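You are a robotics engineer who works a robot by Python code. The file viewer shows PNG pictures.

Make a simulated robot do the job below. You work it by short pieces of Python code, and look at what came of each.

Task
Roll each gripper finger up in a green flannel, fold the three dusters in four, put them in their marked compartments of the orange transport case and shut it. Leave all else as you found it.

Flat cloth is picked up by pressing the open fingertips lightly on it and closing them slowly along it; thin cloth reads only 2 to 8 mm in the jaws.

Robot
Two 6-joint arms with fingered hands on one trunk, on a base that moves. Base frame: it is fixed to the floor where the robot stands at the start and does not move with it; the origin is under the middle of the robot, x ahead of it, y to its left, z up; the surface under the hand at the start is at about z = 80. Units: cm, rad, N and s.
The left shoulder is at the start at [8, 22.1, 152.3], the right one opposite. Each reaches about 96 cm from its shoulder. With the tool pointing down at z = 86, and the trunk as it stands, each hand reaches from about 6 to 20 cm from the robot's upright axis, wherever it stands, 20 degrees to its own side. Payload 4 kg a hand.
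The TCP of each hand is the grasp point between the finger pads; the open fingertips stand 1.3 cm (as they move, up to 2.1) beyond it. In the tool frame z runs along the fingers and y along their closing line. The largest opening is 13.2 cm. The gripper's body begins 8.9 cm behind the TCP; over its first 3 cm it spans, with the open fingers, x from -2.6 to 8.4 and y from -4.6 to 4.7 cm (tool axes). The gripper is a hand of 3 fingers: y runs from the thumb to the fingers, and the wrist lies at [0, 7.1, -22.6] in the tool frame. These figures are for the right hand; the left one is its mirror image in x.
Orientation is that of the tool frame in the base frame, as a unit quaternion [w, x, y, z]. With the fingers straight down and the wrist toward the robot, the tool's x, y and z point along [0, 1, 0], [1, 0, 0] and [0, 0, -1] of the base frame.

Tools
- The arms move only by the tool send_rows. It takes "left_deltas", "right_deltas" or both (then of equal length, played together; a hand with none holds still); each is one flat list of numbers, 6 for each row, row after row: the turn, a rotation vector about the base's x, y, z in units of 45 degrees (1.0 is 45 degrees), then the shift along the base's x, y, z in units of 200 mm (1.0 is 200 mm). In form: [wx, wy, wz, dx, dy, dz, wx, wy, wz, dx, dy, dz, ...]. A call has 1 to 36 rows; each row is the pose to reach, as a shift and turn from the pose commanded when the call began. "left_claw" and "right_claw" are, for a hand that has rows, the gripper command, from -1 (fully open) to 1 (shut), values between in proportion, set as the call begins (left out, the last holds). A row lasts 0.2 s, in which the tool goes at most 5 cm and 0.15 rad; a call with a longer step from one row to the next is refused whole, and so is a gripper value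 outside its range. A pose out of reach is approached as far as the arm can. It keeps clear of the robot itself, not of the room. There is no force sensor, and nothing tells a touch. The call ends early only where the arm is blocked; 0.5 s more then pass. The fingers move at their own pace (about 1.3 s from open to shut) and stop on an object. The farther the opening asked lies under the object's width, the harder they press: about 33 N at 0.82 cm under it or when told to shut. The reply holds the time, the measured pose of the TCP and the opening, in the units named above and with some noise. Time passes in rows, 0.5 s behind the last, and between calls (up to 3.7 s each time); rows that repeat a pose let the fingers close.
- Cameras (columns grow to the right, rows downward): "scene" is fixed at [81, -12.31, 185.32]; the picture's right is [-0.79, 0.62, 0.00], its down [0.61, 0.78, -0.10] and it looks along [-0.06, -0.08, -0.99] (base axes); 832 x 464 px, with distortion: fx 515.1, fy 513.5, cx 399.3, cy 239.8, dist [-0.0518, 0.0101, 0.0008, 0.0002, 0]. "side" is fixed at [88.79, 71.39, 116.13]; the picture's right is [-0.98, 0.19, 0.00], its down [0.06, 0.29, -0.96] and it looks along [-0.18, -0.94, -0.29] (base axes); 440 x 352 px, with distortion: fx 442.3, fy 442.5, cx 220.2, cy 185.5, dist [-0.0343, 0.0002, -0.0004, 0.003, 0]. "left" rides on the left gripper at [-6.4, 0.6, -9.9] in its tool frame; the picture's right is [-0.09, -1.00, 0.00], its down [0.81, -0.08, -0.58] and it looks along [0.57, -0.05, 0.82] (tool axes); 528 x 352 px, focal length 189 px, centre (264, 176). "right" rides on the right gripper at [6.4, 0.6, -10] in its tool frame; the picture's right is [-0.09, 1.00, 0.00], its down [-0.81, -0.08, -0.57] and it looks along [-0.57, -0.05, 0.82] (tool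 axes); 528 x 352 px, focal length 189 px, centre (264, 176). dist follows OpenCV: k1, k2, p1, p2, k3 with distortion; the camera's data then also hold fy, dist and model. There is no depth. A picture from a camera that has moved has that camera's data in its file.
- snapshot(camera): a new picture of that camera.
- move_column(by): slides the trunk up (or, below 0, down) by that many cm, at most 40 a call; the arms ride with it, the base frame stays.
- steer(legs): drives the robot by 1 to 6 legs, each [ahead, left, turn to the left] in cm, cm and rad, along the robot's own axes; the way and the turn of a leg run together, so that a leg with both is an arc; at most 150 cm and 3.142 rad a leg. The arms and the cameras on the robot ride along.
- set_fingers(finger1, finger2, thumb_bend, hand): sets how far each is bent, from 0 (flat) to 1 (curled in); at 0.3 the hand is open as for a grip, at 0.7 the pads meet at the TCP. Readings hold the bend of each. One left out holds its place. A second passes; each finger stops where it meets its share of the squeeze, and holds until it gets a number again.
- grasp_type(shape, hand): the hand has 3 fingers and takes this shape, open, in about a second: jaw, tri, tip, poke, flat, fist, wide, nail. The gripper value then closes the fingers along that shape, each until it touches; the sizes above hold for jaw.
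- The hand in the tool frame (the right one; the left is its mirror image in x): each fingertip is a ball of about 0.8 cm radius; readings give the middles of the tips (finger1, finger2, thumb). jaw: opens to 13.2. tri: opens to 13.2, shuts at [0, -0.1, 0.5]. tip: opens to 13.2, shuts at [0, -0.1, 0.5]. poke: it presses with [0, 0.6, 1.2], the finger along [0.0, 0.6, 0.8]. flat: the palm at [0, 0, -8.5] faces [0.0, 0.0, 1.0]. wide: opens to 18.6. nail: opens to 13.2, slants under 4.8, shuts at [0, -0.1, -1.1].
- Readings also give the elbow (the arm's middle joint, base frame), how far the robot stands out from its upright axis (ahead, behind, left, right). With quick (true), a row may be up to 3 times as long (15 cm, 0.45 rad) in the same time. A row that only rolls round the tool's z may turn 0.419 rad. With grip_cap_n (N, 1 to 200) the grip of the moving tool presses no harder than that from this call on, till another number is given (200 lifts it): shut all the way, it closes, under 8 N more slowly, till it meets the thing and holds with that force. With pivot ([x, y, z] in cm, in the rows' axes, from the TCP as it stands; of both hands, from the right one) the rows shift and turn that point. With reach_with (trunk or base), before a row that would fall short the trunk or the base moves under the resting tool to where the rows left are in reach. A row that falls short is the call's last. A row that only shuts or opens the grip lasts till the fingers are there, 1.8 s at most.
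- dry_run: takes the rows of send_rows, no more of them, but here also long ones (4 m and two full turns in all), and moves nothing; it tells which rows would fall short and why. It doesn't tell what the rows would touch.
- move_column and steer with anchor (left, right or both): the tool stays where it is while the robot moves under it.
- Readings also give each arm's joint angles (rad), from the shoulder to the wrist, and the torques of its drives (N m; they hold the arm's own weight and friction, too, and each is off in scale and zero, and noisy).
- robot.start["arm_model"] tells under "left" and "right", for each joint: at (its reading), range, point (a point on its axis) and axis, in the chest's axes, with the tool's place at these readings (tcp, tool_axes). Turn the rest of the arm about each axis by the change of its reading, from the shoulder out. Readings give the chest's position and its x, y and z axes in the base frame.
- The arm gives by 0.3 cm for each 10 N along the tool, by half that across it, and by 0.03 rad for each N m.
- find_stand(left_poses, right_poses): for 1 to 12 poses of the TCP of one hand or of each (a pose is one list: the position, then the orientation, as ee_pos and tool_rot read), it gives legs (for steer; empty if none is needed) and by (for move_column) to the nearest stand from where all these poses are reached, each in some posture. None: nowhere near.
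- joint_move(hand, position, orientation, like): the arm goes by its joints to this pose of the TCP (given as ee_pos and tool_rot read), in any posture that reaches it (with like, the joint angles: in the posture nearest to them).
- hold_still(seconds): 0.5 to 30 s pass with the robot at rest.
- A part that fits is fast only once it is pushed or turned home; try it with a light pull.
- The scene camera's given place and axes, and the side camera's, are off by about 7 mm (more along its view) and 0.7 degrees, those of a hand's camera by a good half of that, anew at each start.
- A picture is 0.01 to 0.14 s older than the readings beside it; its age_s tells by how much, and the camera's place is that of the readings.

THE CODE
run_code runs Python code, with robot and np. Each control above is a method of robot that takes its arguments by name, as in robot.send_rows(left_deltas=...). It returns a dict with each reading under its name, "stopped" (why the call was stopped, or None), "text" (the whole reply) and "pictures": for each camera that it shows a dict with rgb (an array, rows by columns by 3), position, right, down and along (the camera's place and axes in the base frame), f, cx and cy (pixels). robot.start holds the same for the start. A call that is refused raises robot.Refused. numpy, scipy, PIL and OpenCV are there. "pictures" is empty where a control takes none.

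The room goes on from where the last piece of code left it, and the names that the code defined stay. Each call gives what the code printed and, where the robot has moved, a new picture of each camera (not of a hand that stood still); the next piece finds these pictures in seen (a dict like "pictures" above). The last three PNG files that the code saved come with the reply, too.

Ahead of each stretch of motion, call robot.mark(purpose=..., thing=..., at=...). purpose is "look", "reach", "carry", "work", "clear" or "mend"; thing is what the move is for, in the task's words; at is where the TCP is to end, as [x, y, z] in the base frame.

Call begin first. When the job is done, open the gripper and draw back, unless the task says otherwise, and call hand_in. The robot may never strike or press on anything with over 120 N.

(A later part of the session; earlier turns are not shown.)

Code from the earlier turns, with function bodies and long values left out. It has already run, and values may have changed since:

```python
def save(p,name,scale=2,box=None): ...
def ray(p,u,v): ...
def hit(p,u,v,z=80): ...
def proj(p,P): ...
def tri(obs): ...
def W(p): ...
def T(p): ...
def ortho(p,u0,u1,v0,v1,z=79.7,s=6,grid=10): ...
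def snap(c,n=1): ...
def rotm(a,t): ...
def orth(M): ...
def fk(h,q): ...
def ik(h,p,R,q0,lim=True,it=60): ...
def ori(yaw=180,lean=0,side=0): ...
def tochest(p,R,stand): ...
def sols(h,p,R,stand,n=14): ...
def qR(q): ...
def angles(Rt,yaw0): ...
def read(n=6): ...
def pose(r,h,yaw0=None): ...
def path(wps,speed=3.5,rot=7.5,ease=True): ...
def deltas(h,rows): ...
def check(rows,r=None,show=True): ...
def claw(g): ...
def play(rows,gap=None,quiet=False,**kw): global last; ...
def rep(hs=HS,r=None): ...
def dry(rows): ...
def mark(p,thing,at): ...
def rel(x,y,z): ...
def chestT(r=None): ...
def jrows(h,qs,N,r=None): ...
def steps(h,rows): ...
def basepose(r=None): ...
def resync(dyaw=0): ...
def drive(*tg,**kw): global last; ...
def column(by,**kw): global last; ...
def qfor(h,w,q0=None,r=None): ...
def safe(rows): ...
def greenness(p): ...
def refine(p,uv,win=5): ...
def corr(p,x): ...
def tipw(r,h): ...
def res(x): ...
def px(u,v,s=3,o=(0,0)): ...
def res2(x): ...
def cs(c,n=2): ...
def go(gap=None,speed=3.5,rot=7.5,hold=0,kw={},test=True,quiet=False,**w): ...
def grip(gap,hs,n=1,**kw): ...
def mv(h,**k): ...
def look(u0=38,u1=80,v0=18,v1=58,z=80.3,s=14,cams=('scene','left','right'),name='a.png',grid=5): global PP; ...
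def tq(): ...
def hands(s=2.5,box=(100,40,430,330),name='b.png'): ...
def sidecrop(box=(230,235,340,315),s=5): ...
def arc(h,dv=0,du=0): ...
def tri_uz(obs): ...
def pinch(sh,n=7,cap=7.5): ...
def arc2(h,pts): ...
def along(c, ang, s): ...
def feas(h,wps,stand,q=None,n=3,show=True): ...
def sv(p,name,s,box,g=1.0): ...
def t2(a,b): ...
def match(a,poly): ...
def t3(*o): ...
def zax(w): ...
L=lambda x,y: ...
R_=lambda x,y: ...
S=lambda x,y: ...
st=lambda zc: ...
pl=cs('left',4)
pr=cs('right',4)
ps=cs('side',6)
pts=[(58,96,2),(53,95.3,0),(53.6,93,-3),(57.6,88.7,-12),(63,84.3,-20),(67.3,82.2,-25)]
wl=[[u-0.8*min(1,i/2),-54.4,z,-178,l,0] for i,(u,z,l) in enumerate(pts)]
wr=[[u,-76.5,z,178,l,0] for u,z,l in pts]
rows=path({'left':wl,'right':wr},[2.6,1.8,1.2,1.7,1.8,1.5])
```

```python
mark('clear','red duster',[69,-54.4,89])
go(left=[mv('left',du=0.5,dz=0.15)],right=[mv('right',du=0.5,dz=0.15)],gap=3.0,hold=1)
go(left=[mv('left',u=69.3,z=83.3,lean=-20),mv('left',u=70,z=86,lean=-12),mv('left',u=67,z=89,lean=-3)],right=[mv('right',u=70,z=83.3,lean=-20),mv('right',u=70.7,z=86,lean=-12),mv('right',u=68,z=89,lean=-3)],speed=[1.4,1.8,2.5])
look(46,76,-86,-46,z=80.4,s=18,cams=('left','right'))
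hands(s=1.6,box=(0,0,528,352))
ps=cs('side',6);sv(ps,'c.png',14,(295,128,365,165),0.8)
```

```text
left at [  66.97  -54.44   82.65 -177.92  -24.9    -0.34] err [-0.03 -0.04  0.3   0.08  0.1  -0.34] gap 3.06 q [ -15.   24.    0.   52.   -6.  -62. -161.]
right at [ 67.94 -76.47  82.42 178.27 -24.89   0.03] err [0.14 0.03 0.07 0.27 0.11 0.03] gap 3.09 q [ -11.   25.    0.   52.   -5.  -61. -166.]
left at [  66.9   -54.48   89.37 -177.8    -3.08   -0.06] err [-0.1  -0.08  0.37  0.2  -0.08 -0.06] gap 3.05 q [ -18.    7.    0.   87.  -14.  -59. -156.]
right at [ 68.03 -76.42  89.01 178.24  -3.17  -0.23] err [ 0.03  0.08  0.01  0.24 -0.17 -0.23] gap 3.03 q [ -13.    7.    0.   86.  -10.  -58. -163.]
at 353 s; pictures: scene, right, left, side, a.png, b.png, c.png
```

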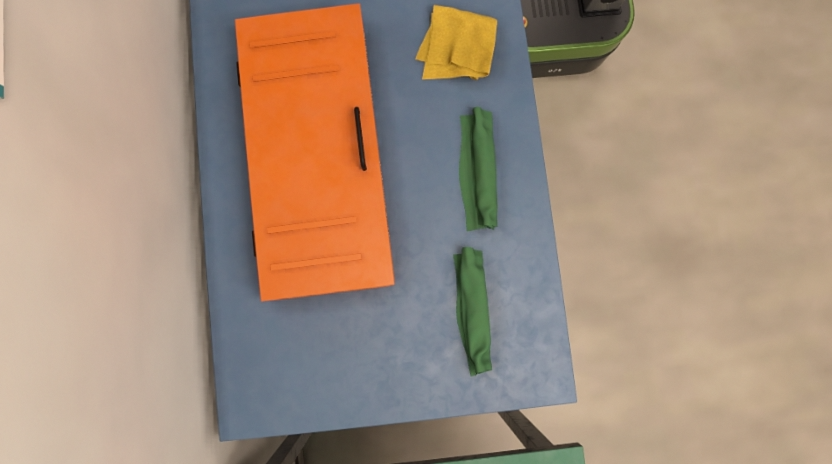

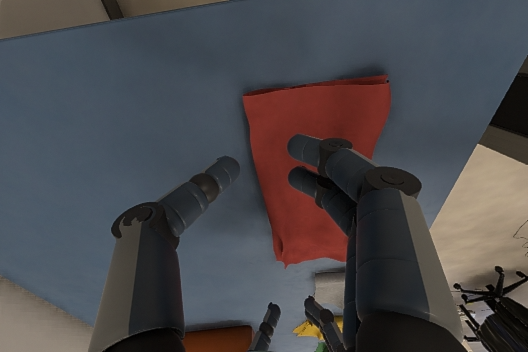

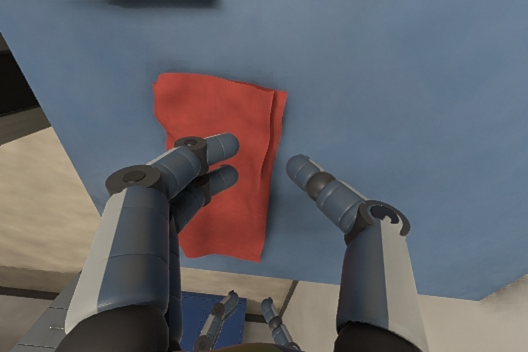

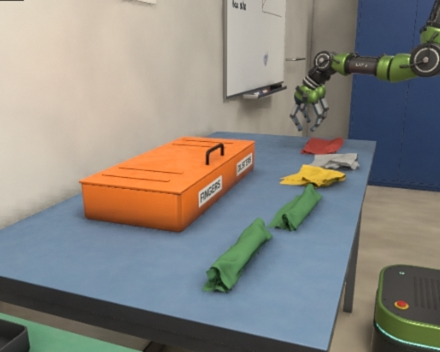

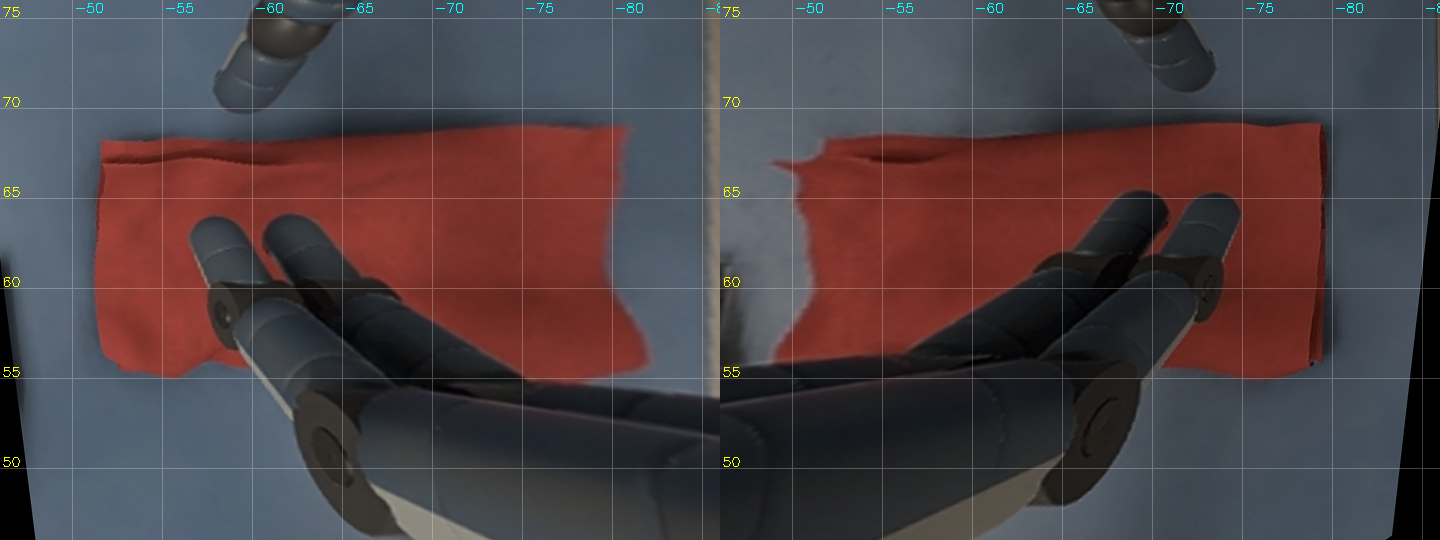

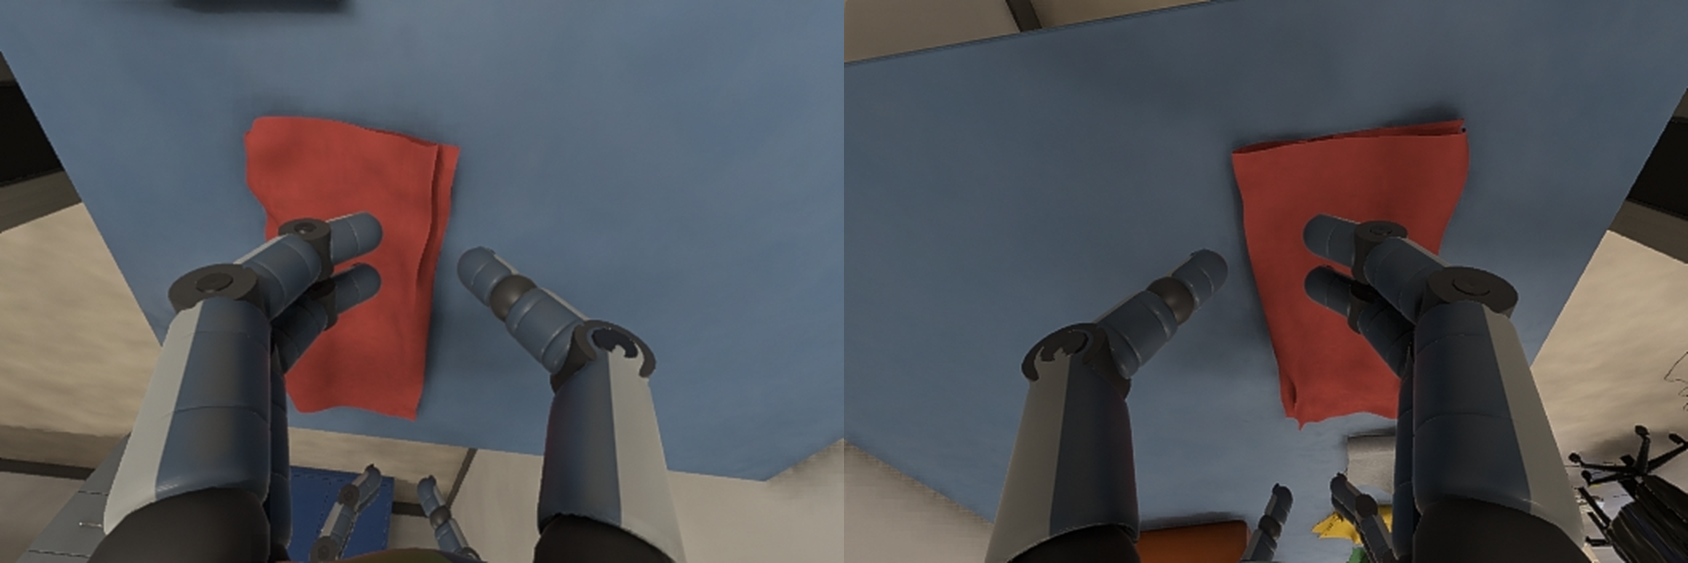

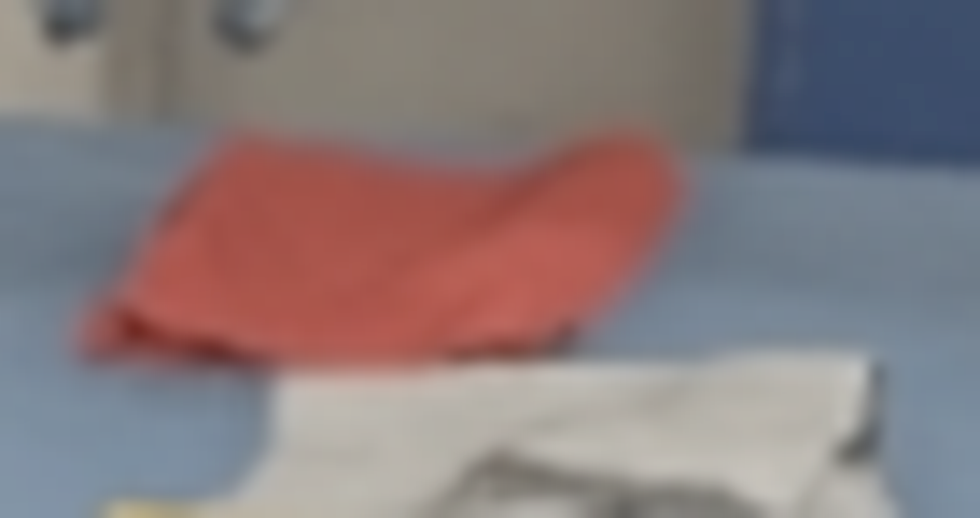

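```python
mark('reach','red duster: centre line for the second fold',[62,-65.3,85])
go(left=[[64,-60,90,-135,0,0],[61.9,-65.3,85,-88.5,0,1.5]],right=[[66,-87,94,168,3,0],[66,-91,95,160,5,0]],gap={'left':6.5});tq()
look(46,76,-86,-46,z=80.4,s=18,cams=('left','right'))
hands(s=1.6,box=(0,0,528,352))
```

```text
left at [ 61.74 -65.44  85.29 -88.66  -0.25   1.15] err [-0.16 -0.14  0.29 -0.16 -0.25 -0.35] gap 6.42 q [ -36.   24.    0.   56.  -31. -104.  -54.]
right at [ 66.12 -91.06  95.13 160.04   5.3   -0.  ] err [ 0.12 -0.06  0.13  0.04  0.3  -0.  ] gap 3.03 q [   4.   -1.    0.  105.  -11.  -59. -162.]
tq [ 0.99 11.27 -0.59 10.95 -0.14 -0.11  0.19] [-1.14  9.54 -0.38  5.1  -0.14  0.48  0.11]
tips [-1.2   3.97  0.53  1.25  4.05  0.5   0.02 -4.11  0.41] [ 1.22  2.35  0.55 -1.22  2.2   0.46  0.   -2.41  0.34]
at 357 s; pictures: scene, right, left, side, a.png, b.png
```

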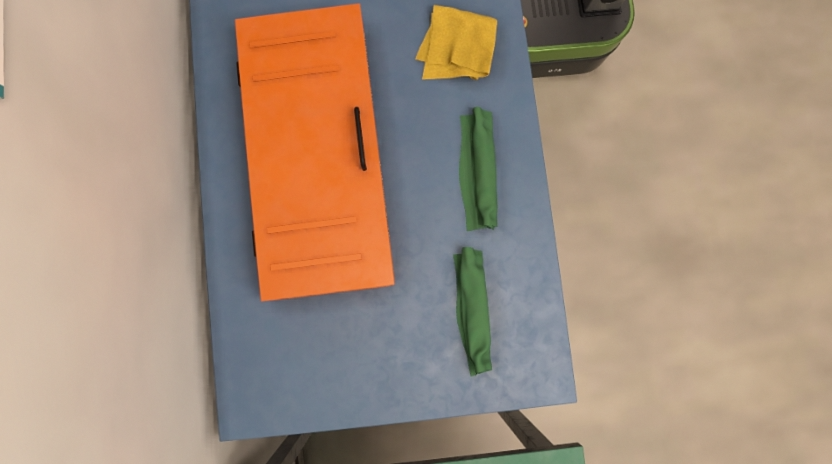

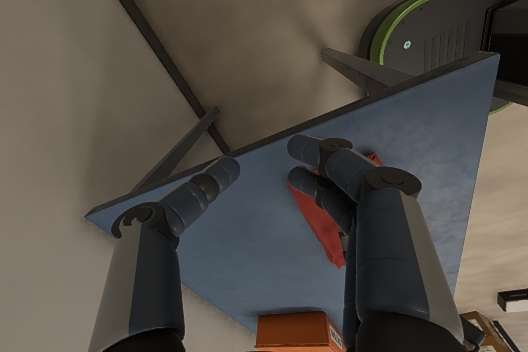

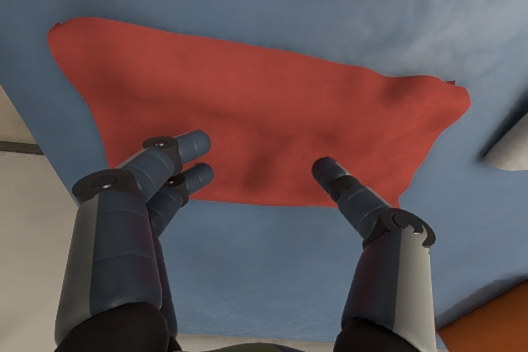

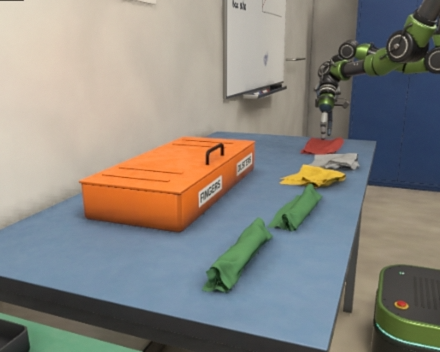

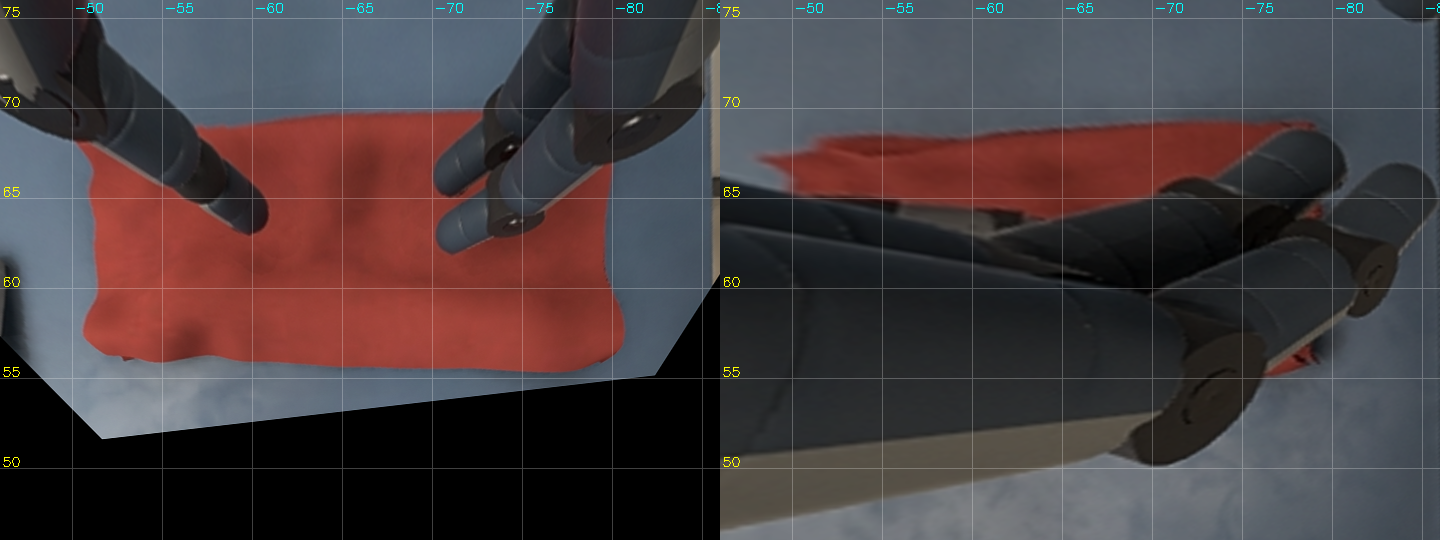

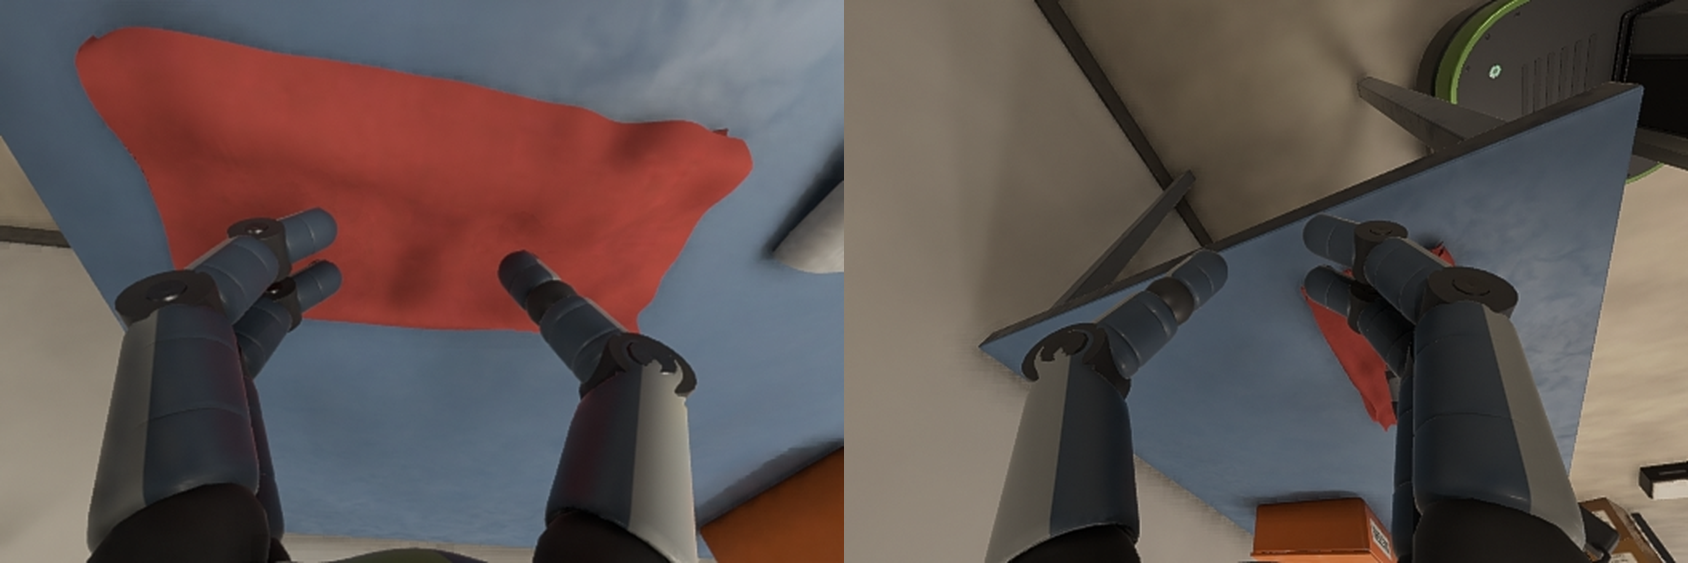

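```python
mark('work','red duster: second fold',[62,-65.3,96])
go(left=[mv('left',u=62.1,v=-65.3,z=82.3,side=1.6),mv('left',u=62.1,v=-65.3,z=81.15,side=1.6)],speed=[1.8,0.7],hold=1)
tq()
grip(0,['left'],n=8,grip_cap_n=7.5)
go(left=[mv('left',z=82.2),mv('left',z=87,side=0)],speed=[0.5,1.5],kw={'grip_cap_n':15})
look(46,76,-86,-46,z=80.4,s=18,cams=('left','right'))
hands(s=1.6,box=(0,0,528,352))
p=snap('side',4);save(p,'c.png',10,(285,110,360,165))
```

```text
left at [ 62.08 -65.39  81.5  -88.66  -0.28   1.04] err [-0.02 -0.09  0.35 -0.16 -0.28 -0.56] gap 6.41 q [-36.  28.   0.  43. -30. -96. -49.]
tq [ 0.92 10.96  0.37  8.87 -0.07  0.16  0.26] [-1.04  9.73 -0.43  4.75 -0.14  0.56  0.12]
tips [-1.2   3.97  0.53  1.25  4.05  0.5   0.02 -4.11  0.41] [ 1.22  2.35  0.55 -1.22  2.2   0.46  0.   -2.41  0.34]
left at [ 62.06 -65.42  81.48 -88.66  -0.22   1.26] err [-0.04 -0.12  0.33 -0.16 -0.22 -0.34] gap 0.56 q [-36.  27.   0.  44. -30. -96. -49.]
left at [ 62.06 -65.38  87.38 -88.55  -0.43  -0.23] err [-0.04 -0.08  0.38 -0.05 -0.43 -0.23] gap 0.0 q [ -36.   24.    0.   59.  -32. -108.  -55.]
at 363 s; pictures: scene, left, side, a.png, b.png, c.png
```

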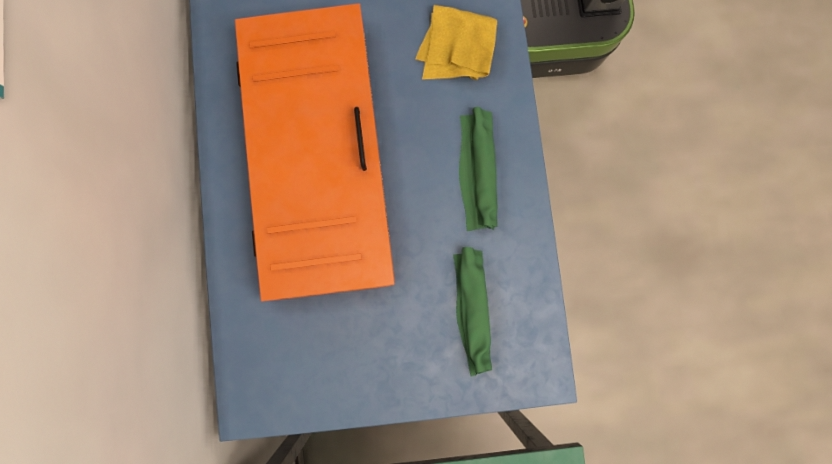

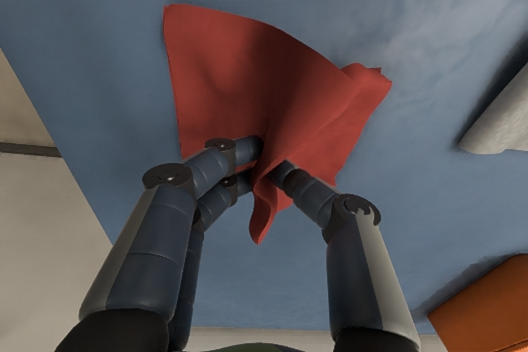

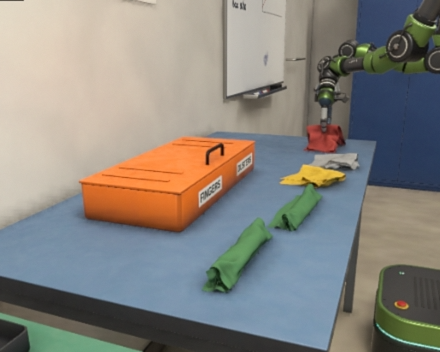

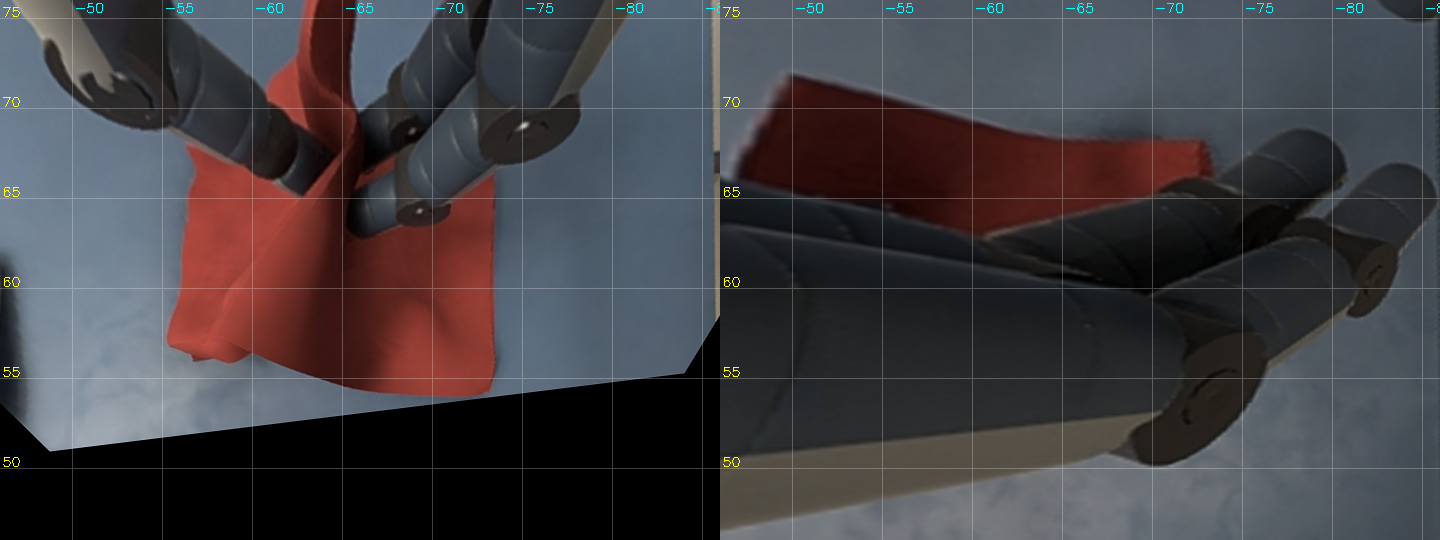

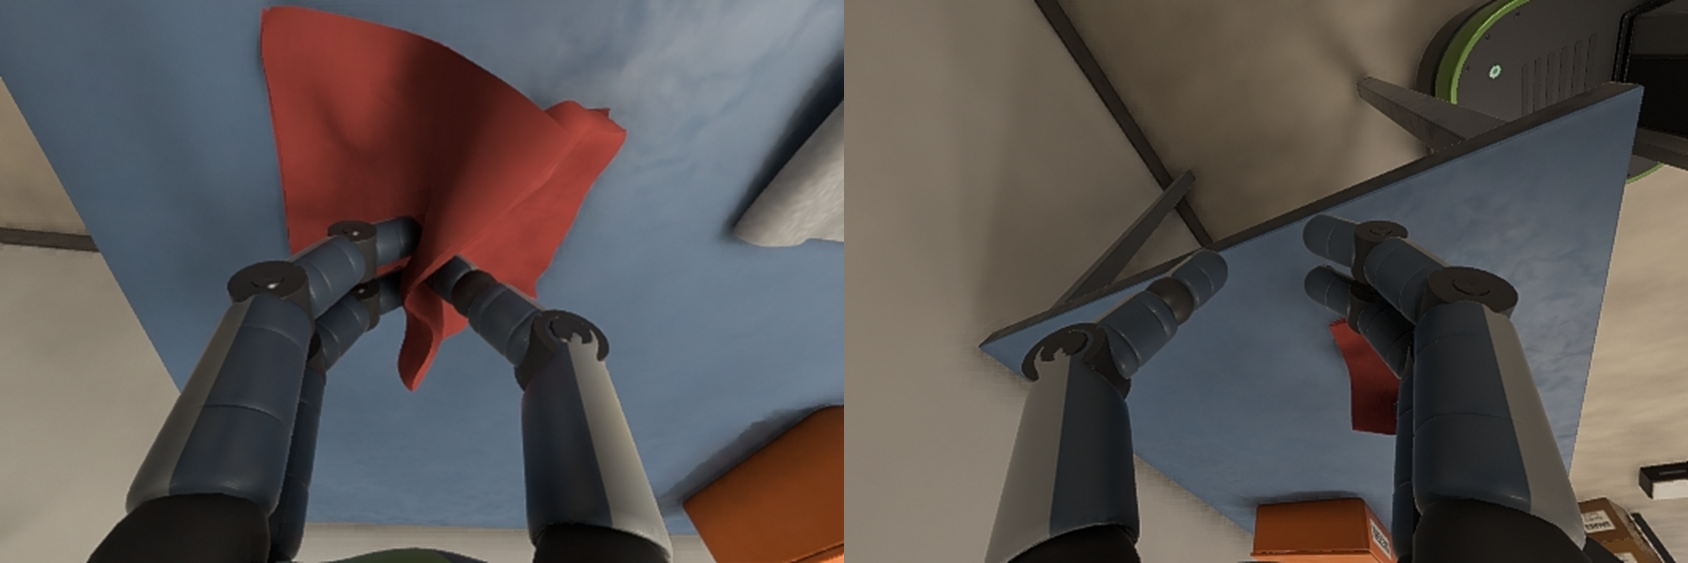

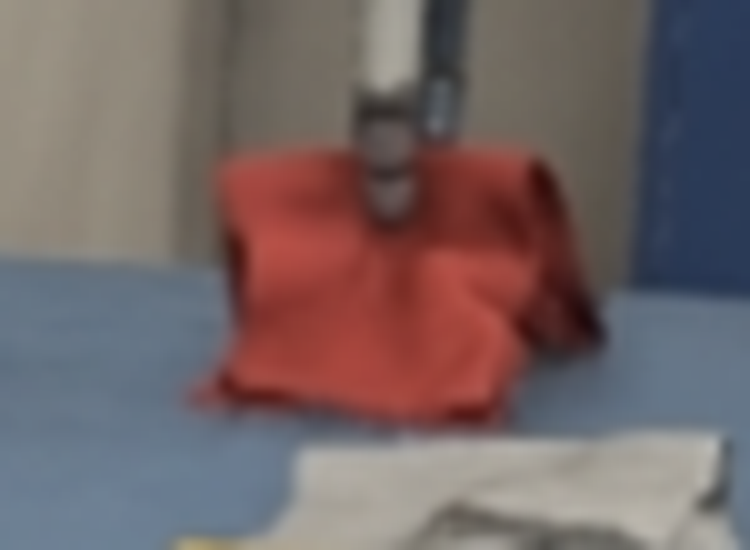

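```python
up=[[62.1,-65.2,90.5,-91,0,0],[62.5,-64.5,94.5,-112,0,0],[64.5,-63,95.5,-145,0,0],[68,-61.5,95,-180,0,0]]
lay=[[68.5,-61.5,92.8,-180,0,0],[65,-61.5,89.7,-180,8,0],[61,-61.5,86.6,-180,18,0],[57,-61.5,83.9,-180,28,0],[54.2,-61.5,82.6,-180,35,0]]
rows=path({'left':up+lay},2);check(rows)
go(left=up,speed=2.2,rot=6)
hands(s=1.6,box=(0,0,528,352))
p=snap('side',4);save(p,'c.png',10,(265,90,350,165))
```

```text
left 29 rows; err 0.01 at 16 qmin [ -52.  -14.    0.   60.  -89. -111. -152.] qmax [-26.  24.   0.  91. -18. -41. -56.] maxstep 11.0 elbow zmin 113.0 wrist umax 62.3
left at [  67.97  -61.51   95.31 -179.65    0.27   -0.25] err [-0.03 -0.01  0.31  0.35  0.27 -0.25] gap 0.0 q [ -26.   11.    0.   91.  -19.  -66. -151.]
at 369 s; pictures: scene, left, side, b.png, c.png
```

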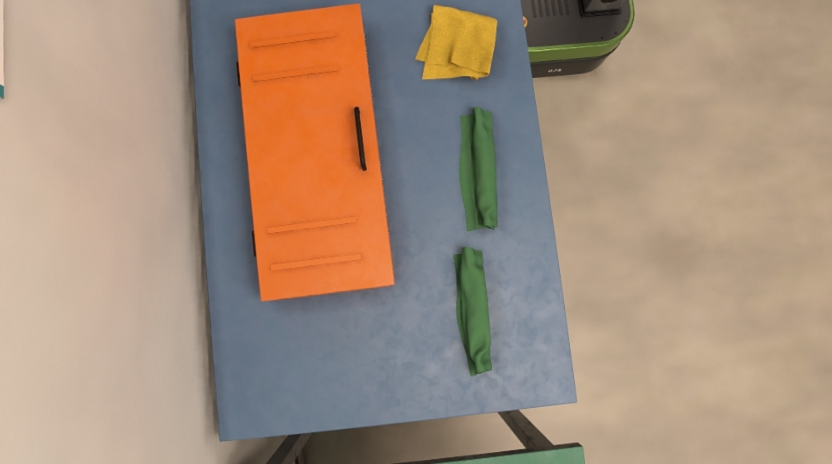

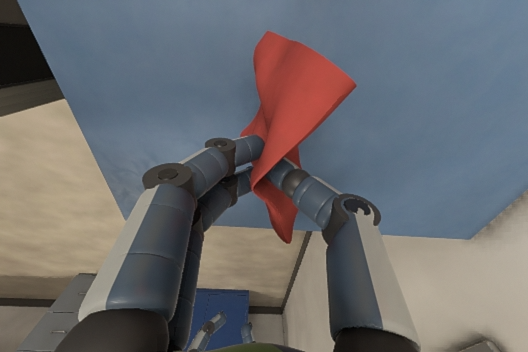

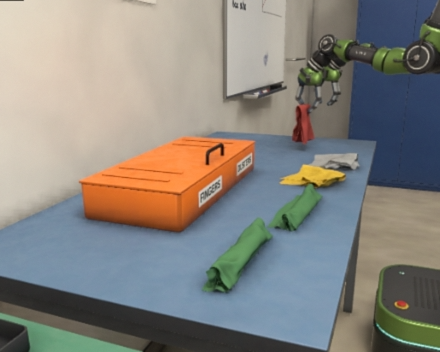

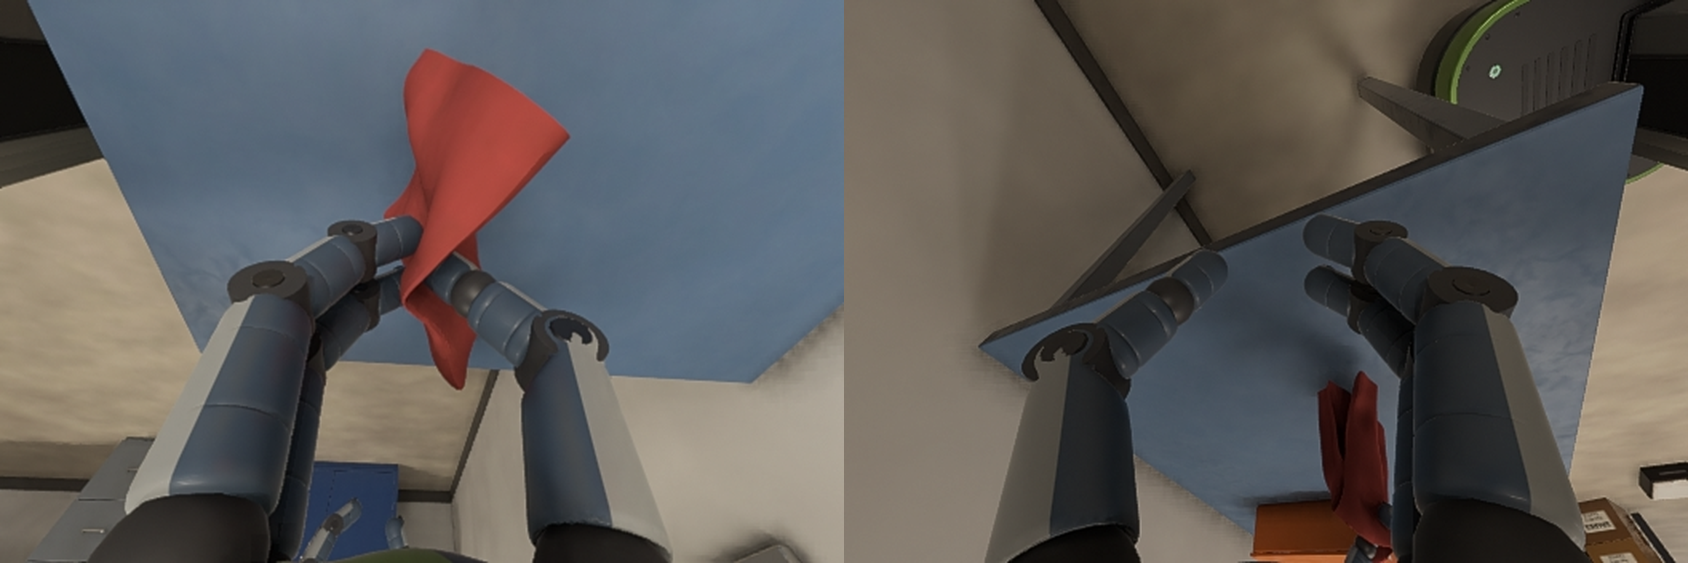

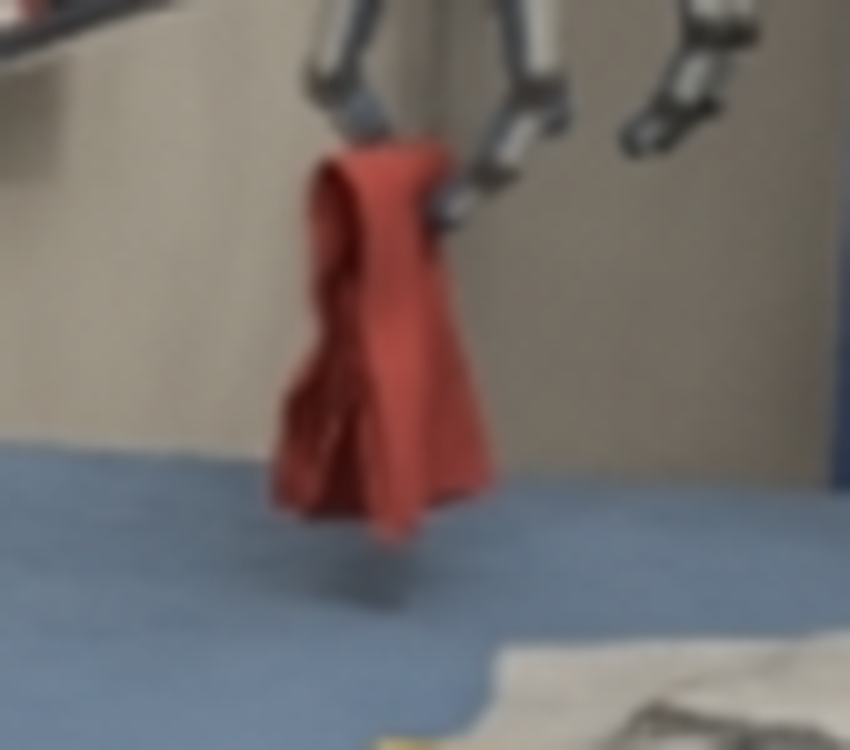

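```python
lay=[[69,-61.5,92.3,-180,0,0],[65.5,-61.5,89.3,-180,8,0],[61.3,-61.5,86.3,-180,18,0],[57.3,-61.5,83.7,-180,28,0],[54.5,-61.5,82.4,-180,35,0]]
mark('work','red duster: lay the second fold down',lay[-1])
go(left=lay,speed=[1.6,1.5,1.7,1.7,1.4])
look(46,76,-76,-46,z=80.6,s=18,cams=('left','right'))
hands(s=1.6,box=(0,0,528,352))
p=snap('side',4);save(p,'c.png',12,(295,120,370,165))
```

```text
left at [  54.49  -61.5    82.91 -179.9    35.05    0.01] err [-0.01  0.    0.51  0.1   0.05  0.01] gap 0.0 q [-52. -14.   0.  82. -88. -50. -74.]
at 373 s; pictures: scene, left, side, a.png, b.png, c.png
```

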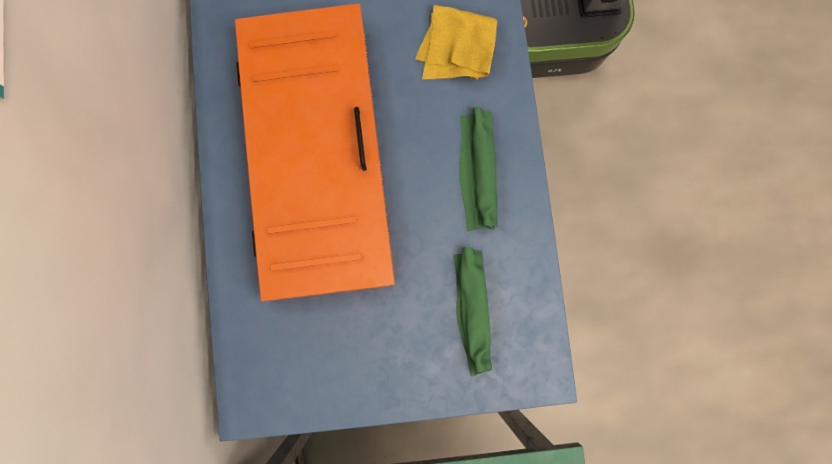

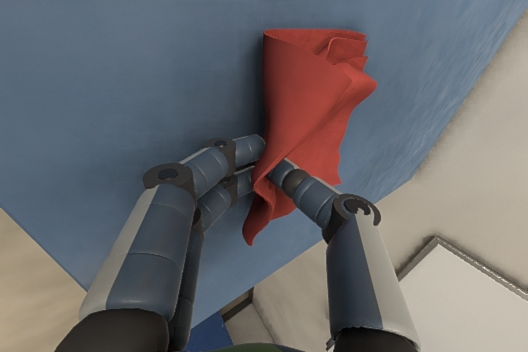

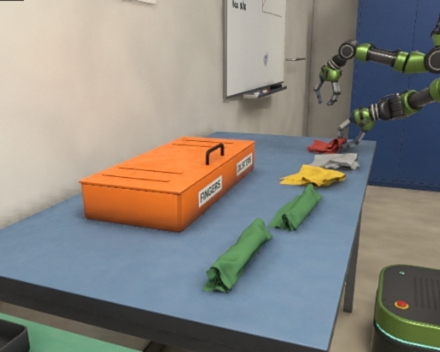

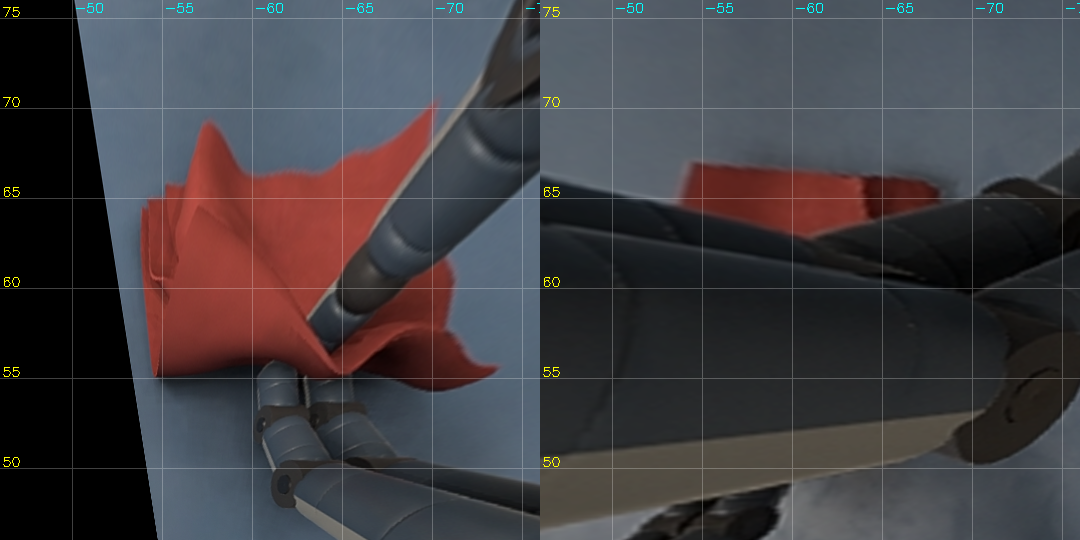

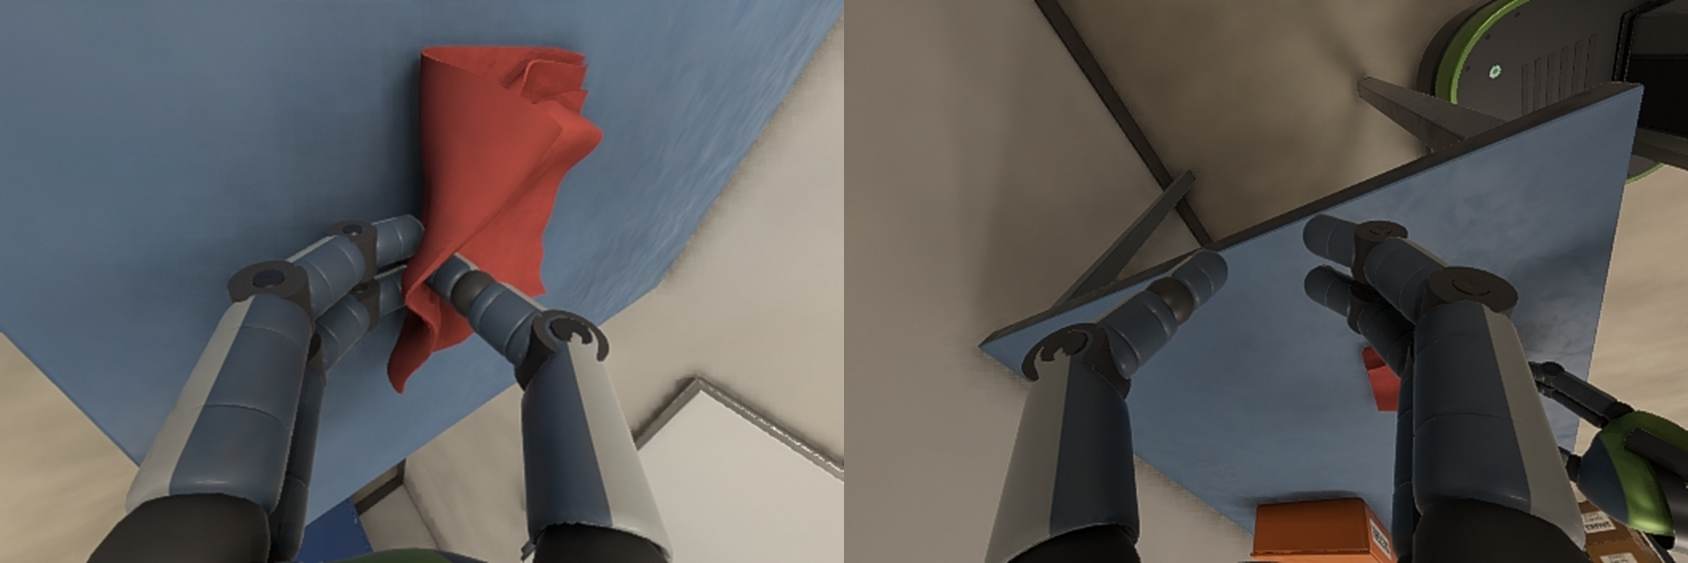

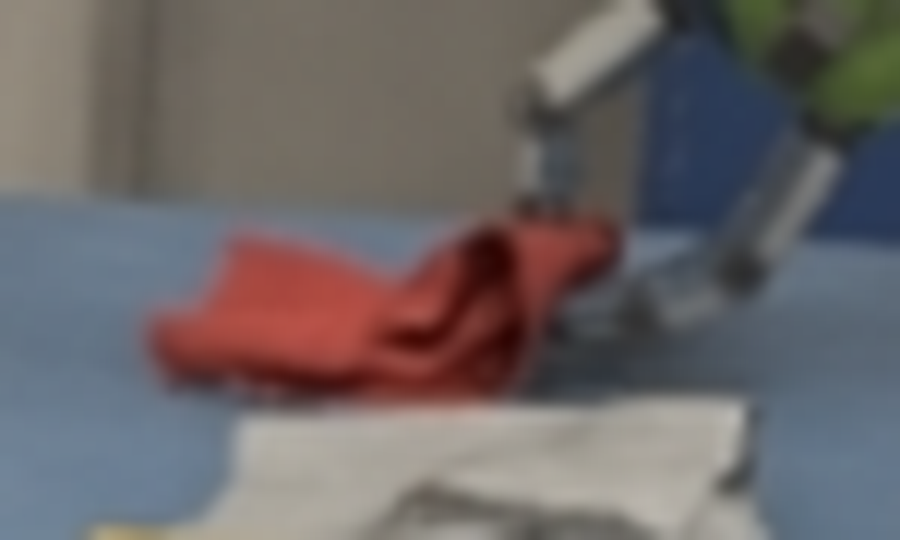

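```python
mark('clear','red duster',[47,-60,91])
go(left=[mv('left',u=54,z=82.3,lean=33)],gap=3.2,hold=1)
go(left=[mv('left',u=50.5,z=82.4,lean=26),mv('left',u=47.5,z=84.5,lean=19),mv('left',u=48,v=-60,z=91,lean=10,yaw=-175)],speed=[1.3,1.8,3])
look(46,76,-76,-46,z=80.6,s=18,cams=('left','right'))
hands(s=1.6,box=(0,0,528,352))
p=snap('side',4);save(p,'c.png',12,(295,120,370,165))
```

```text
left at [  54.    -61.48   82.7  -179.92   33.28    0.  ] err [-0.    0.02  0.4   0.08  0.28  0.  ] gap 3.24 q [-52. -14.   0.  83. -85. -50. -77.]
left at [  48.12  -59.97   91.36 -175.03   10.21   -0.19] err [ 0.12  0.03  0.36 -0.03  0.21 -0.19] gap 3.3 q [ -49.  -19.    0.  113.  -43.  -65. -118.]
at 376 s; pictures: scene, left, side, a.png, b.png, c.png
```

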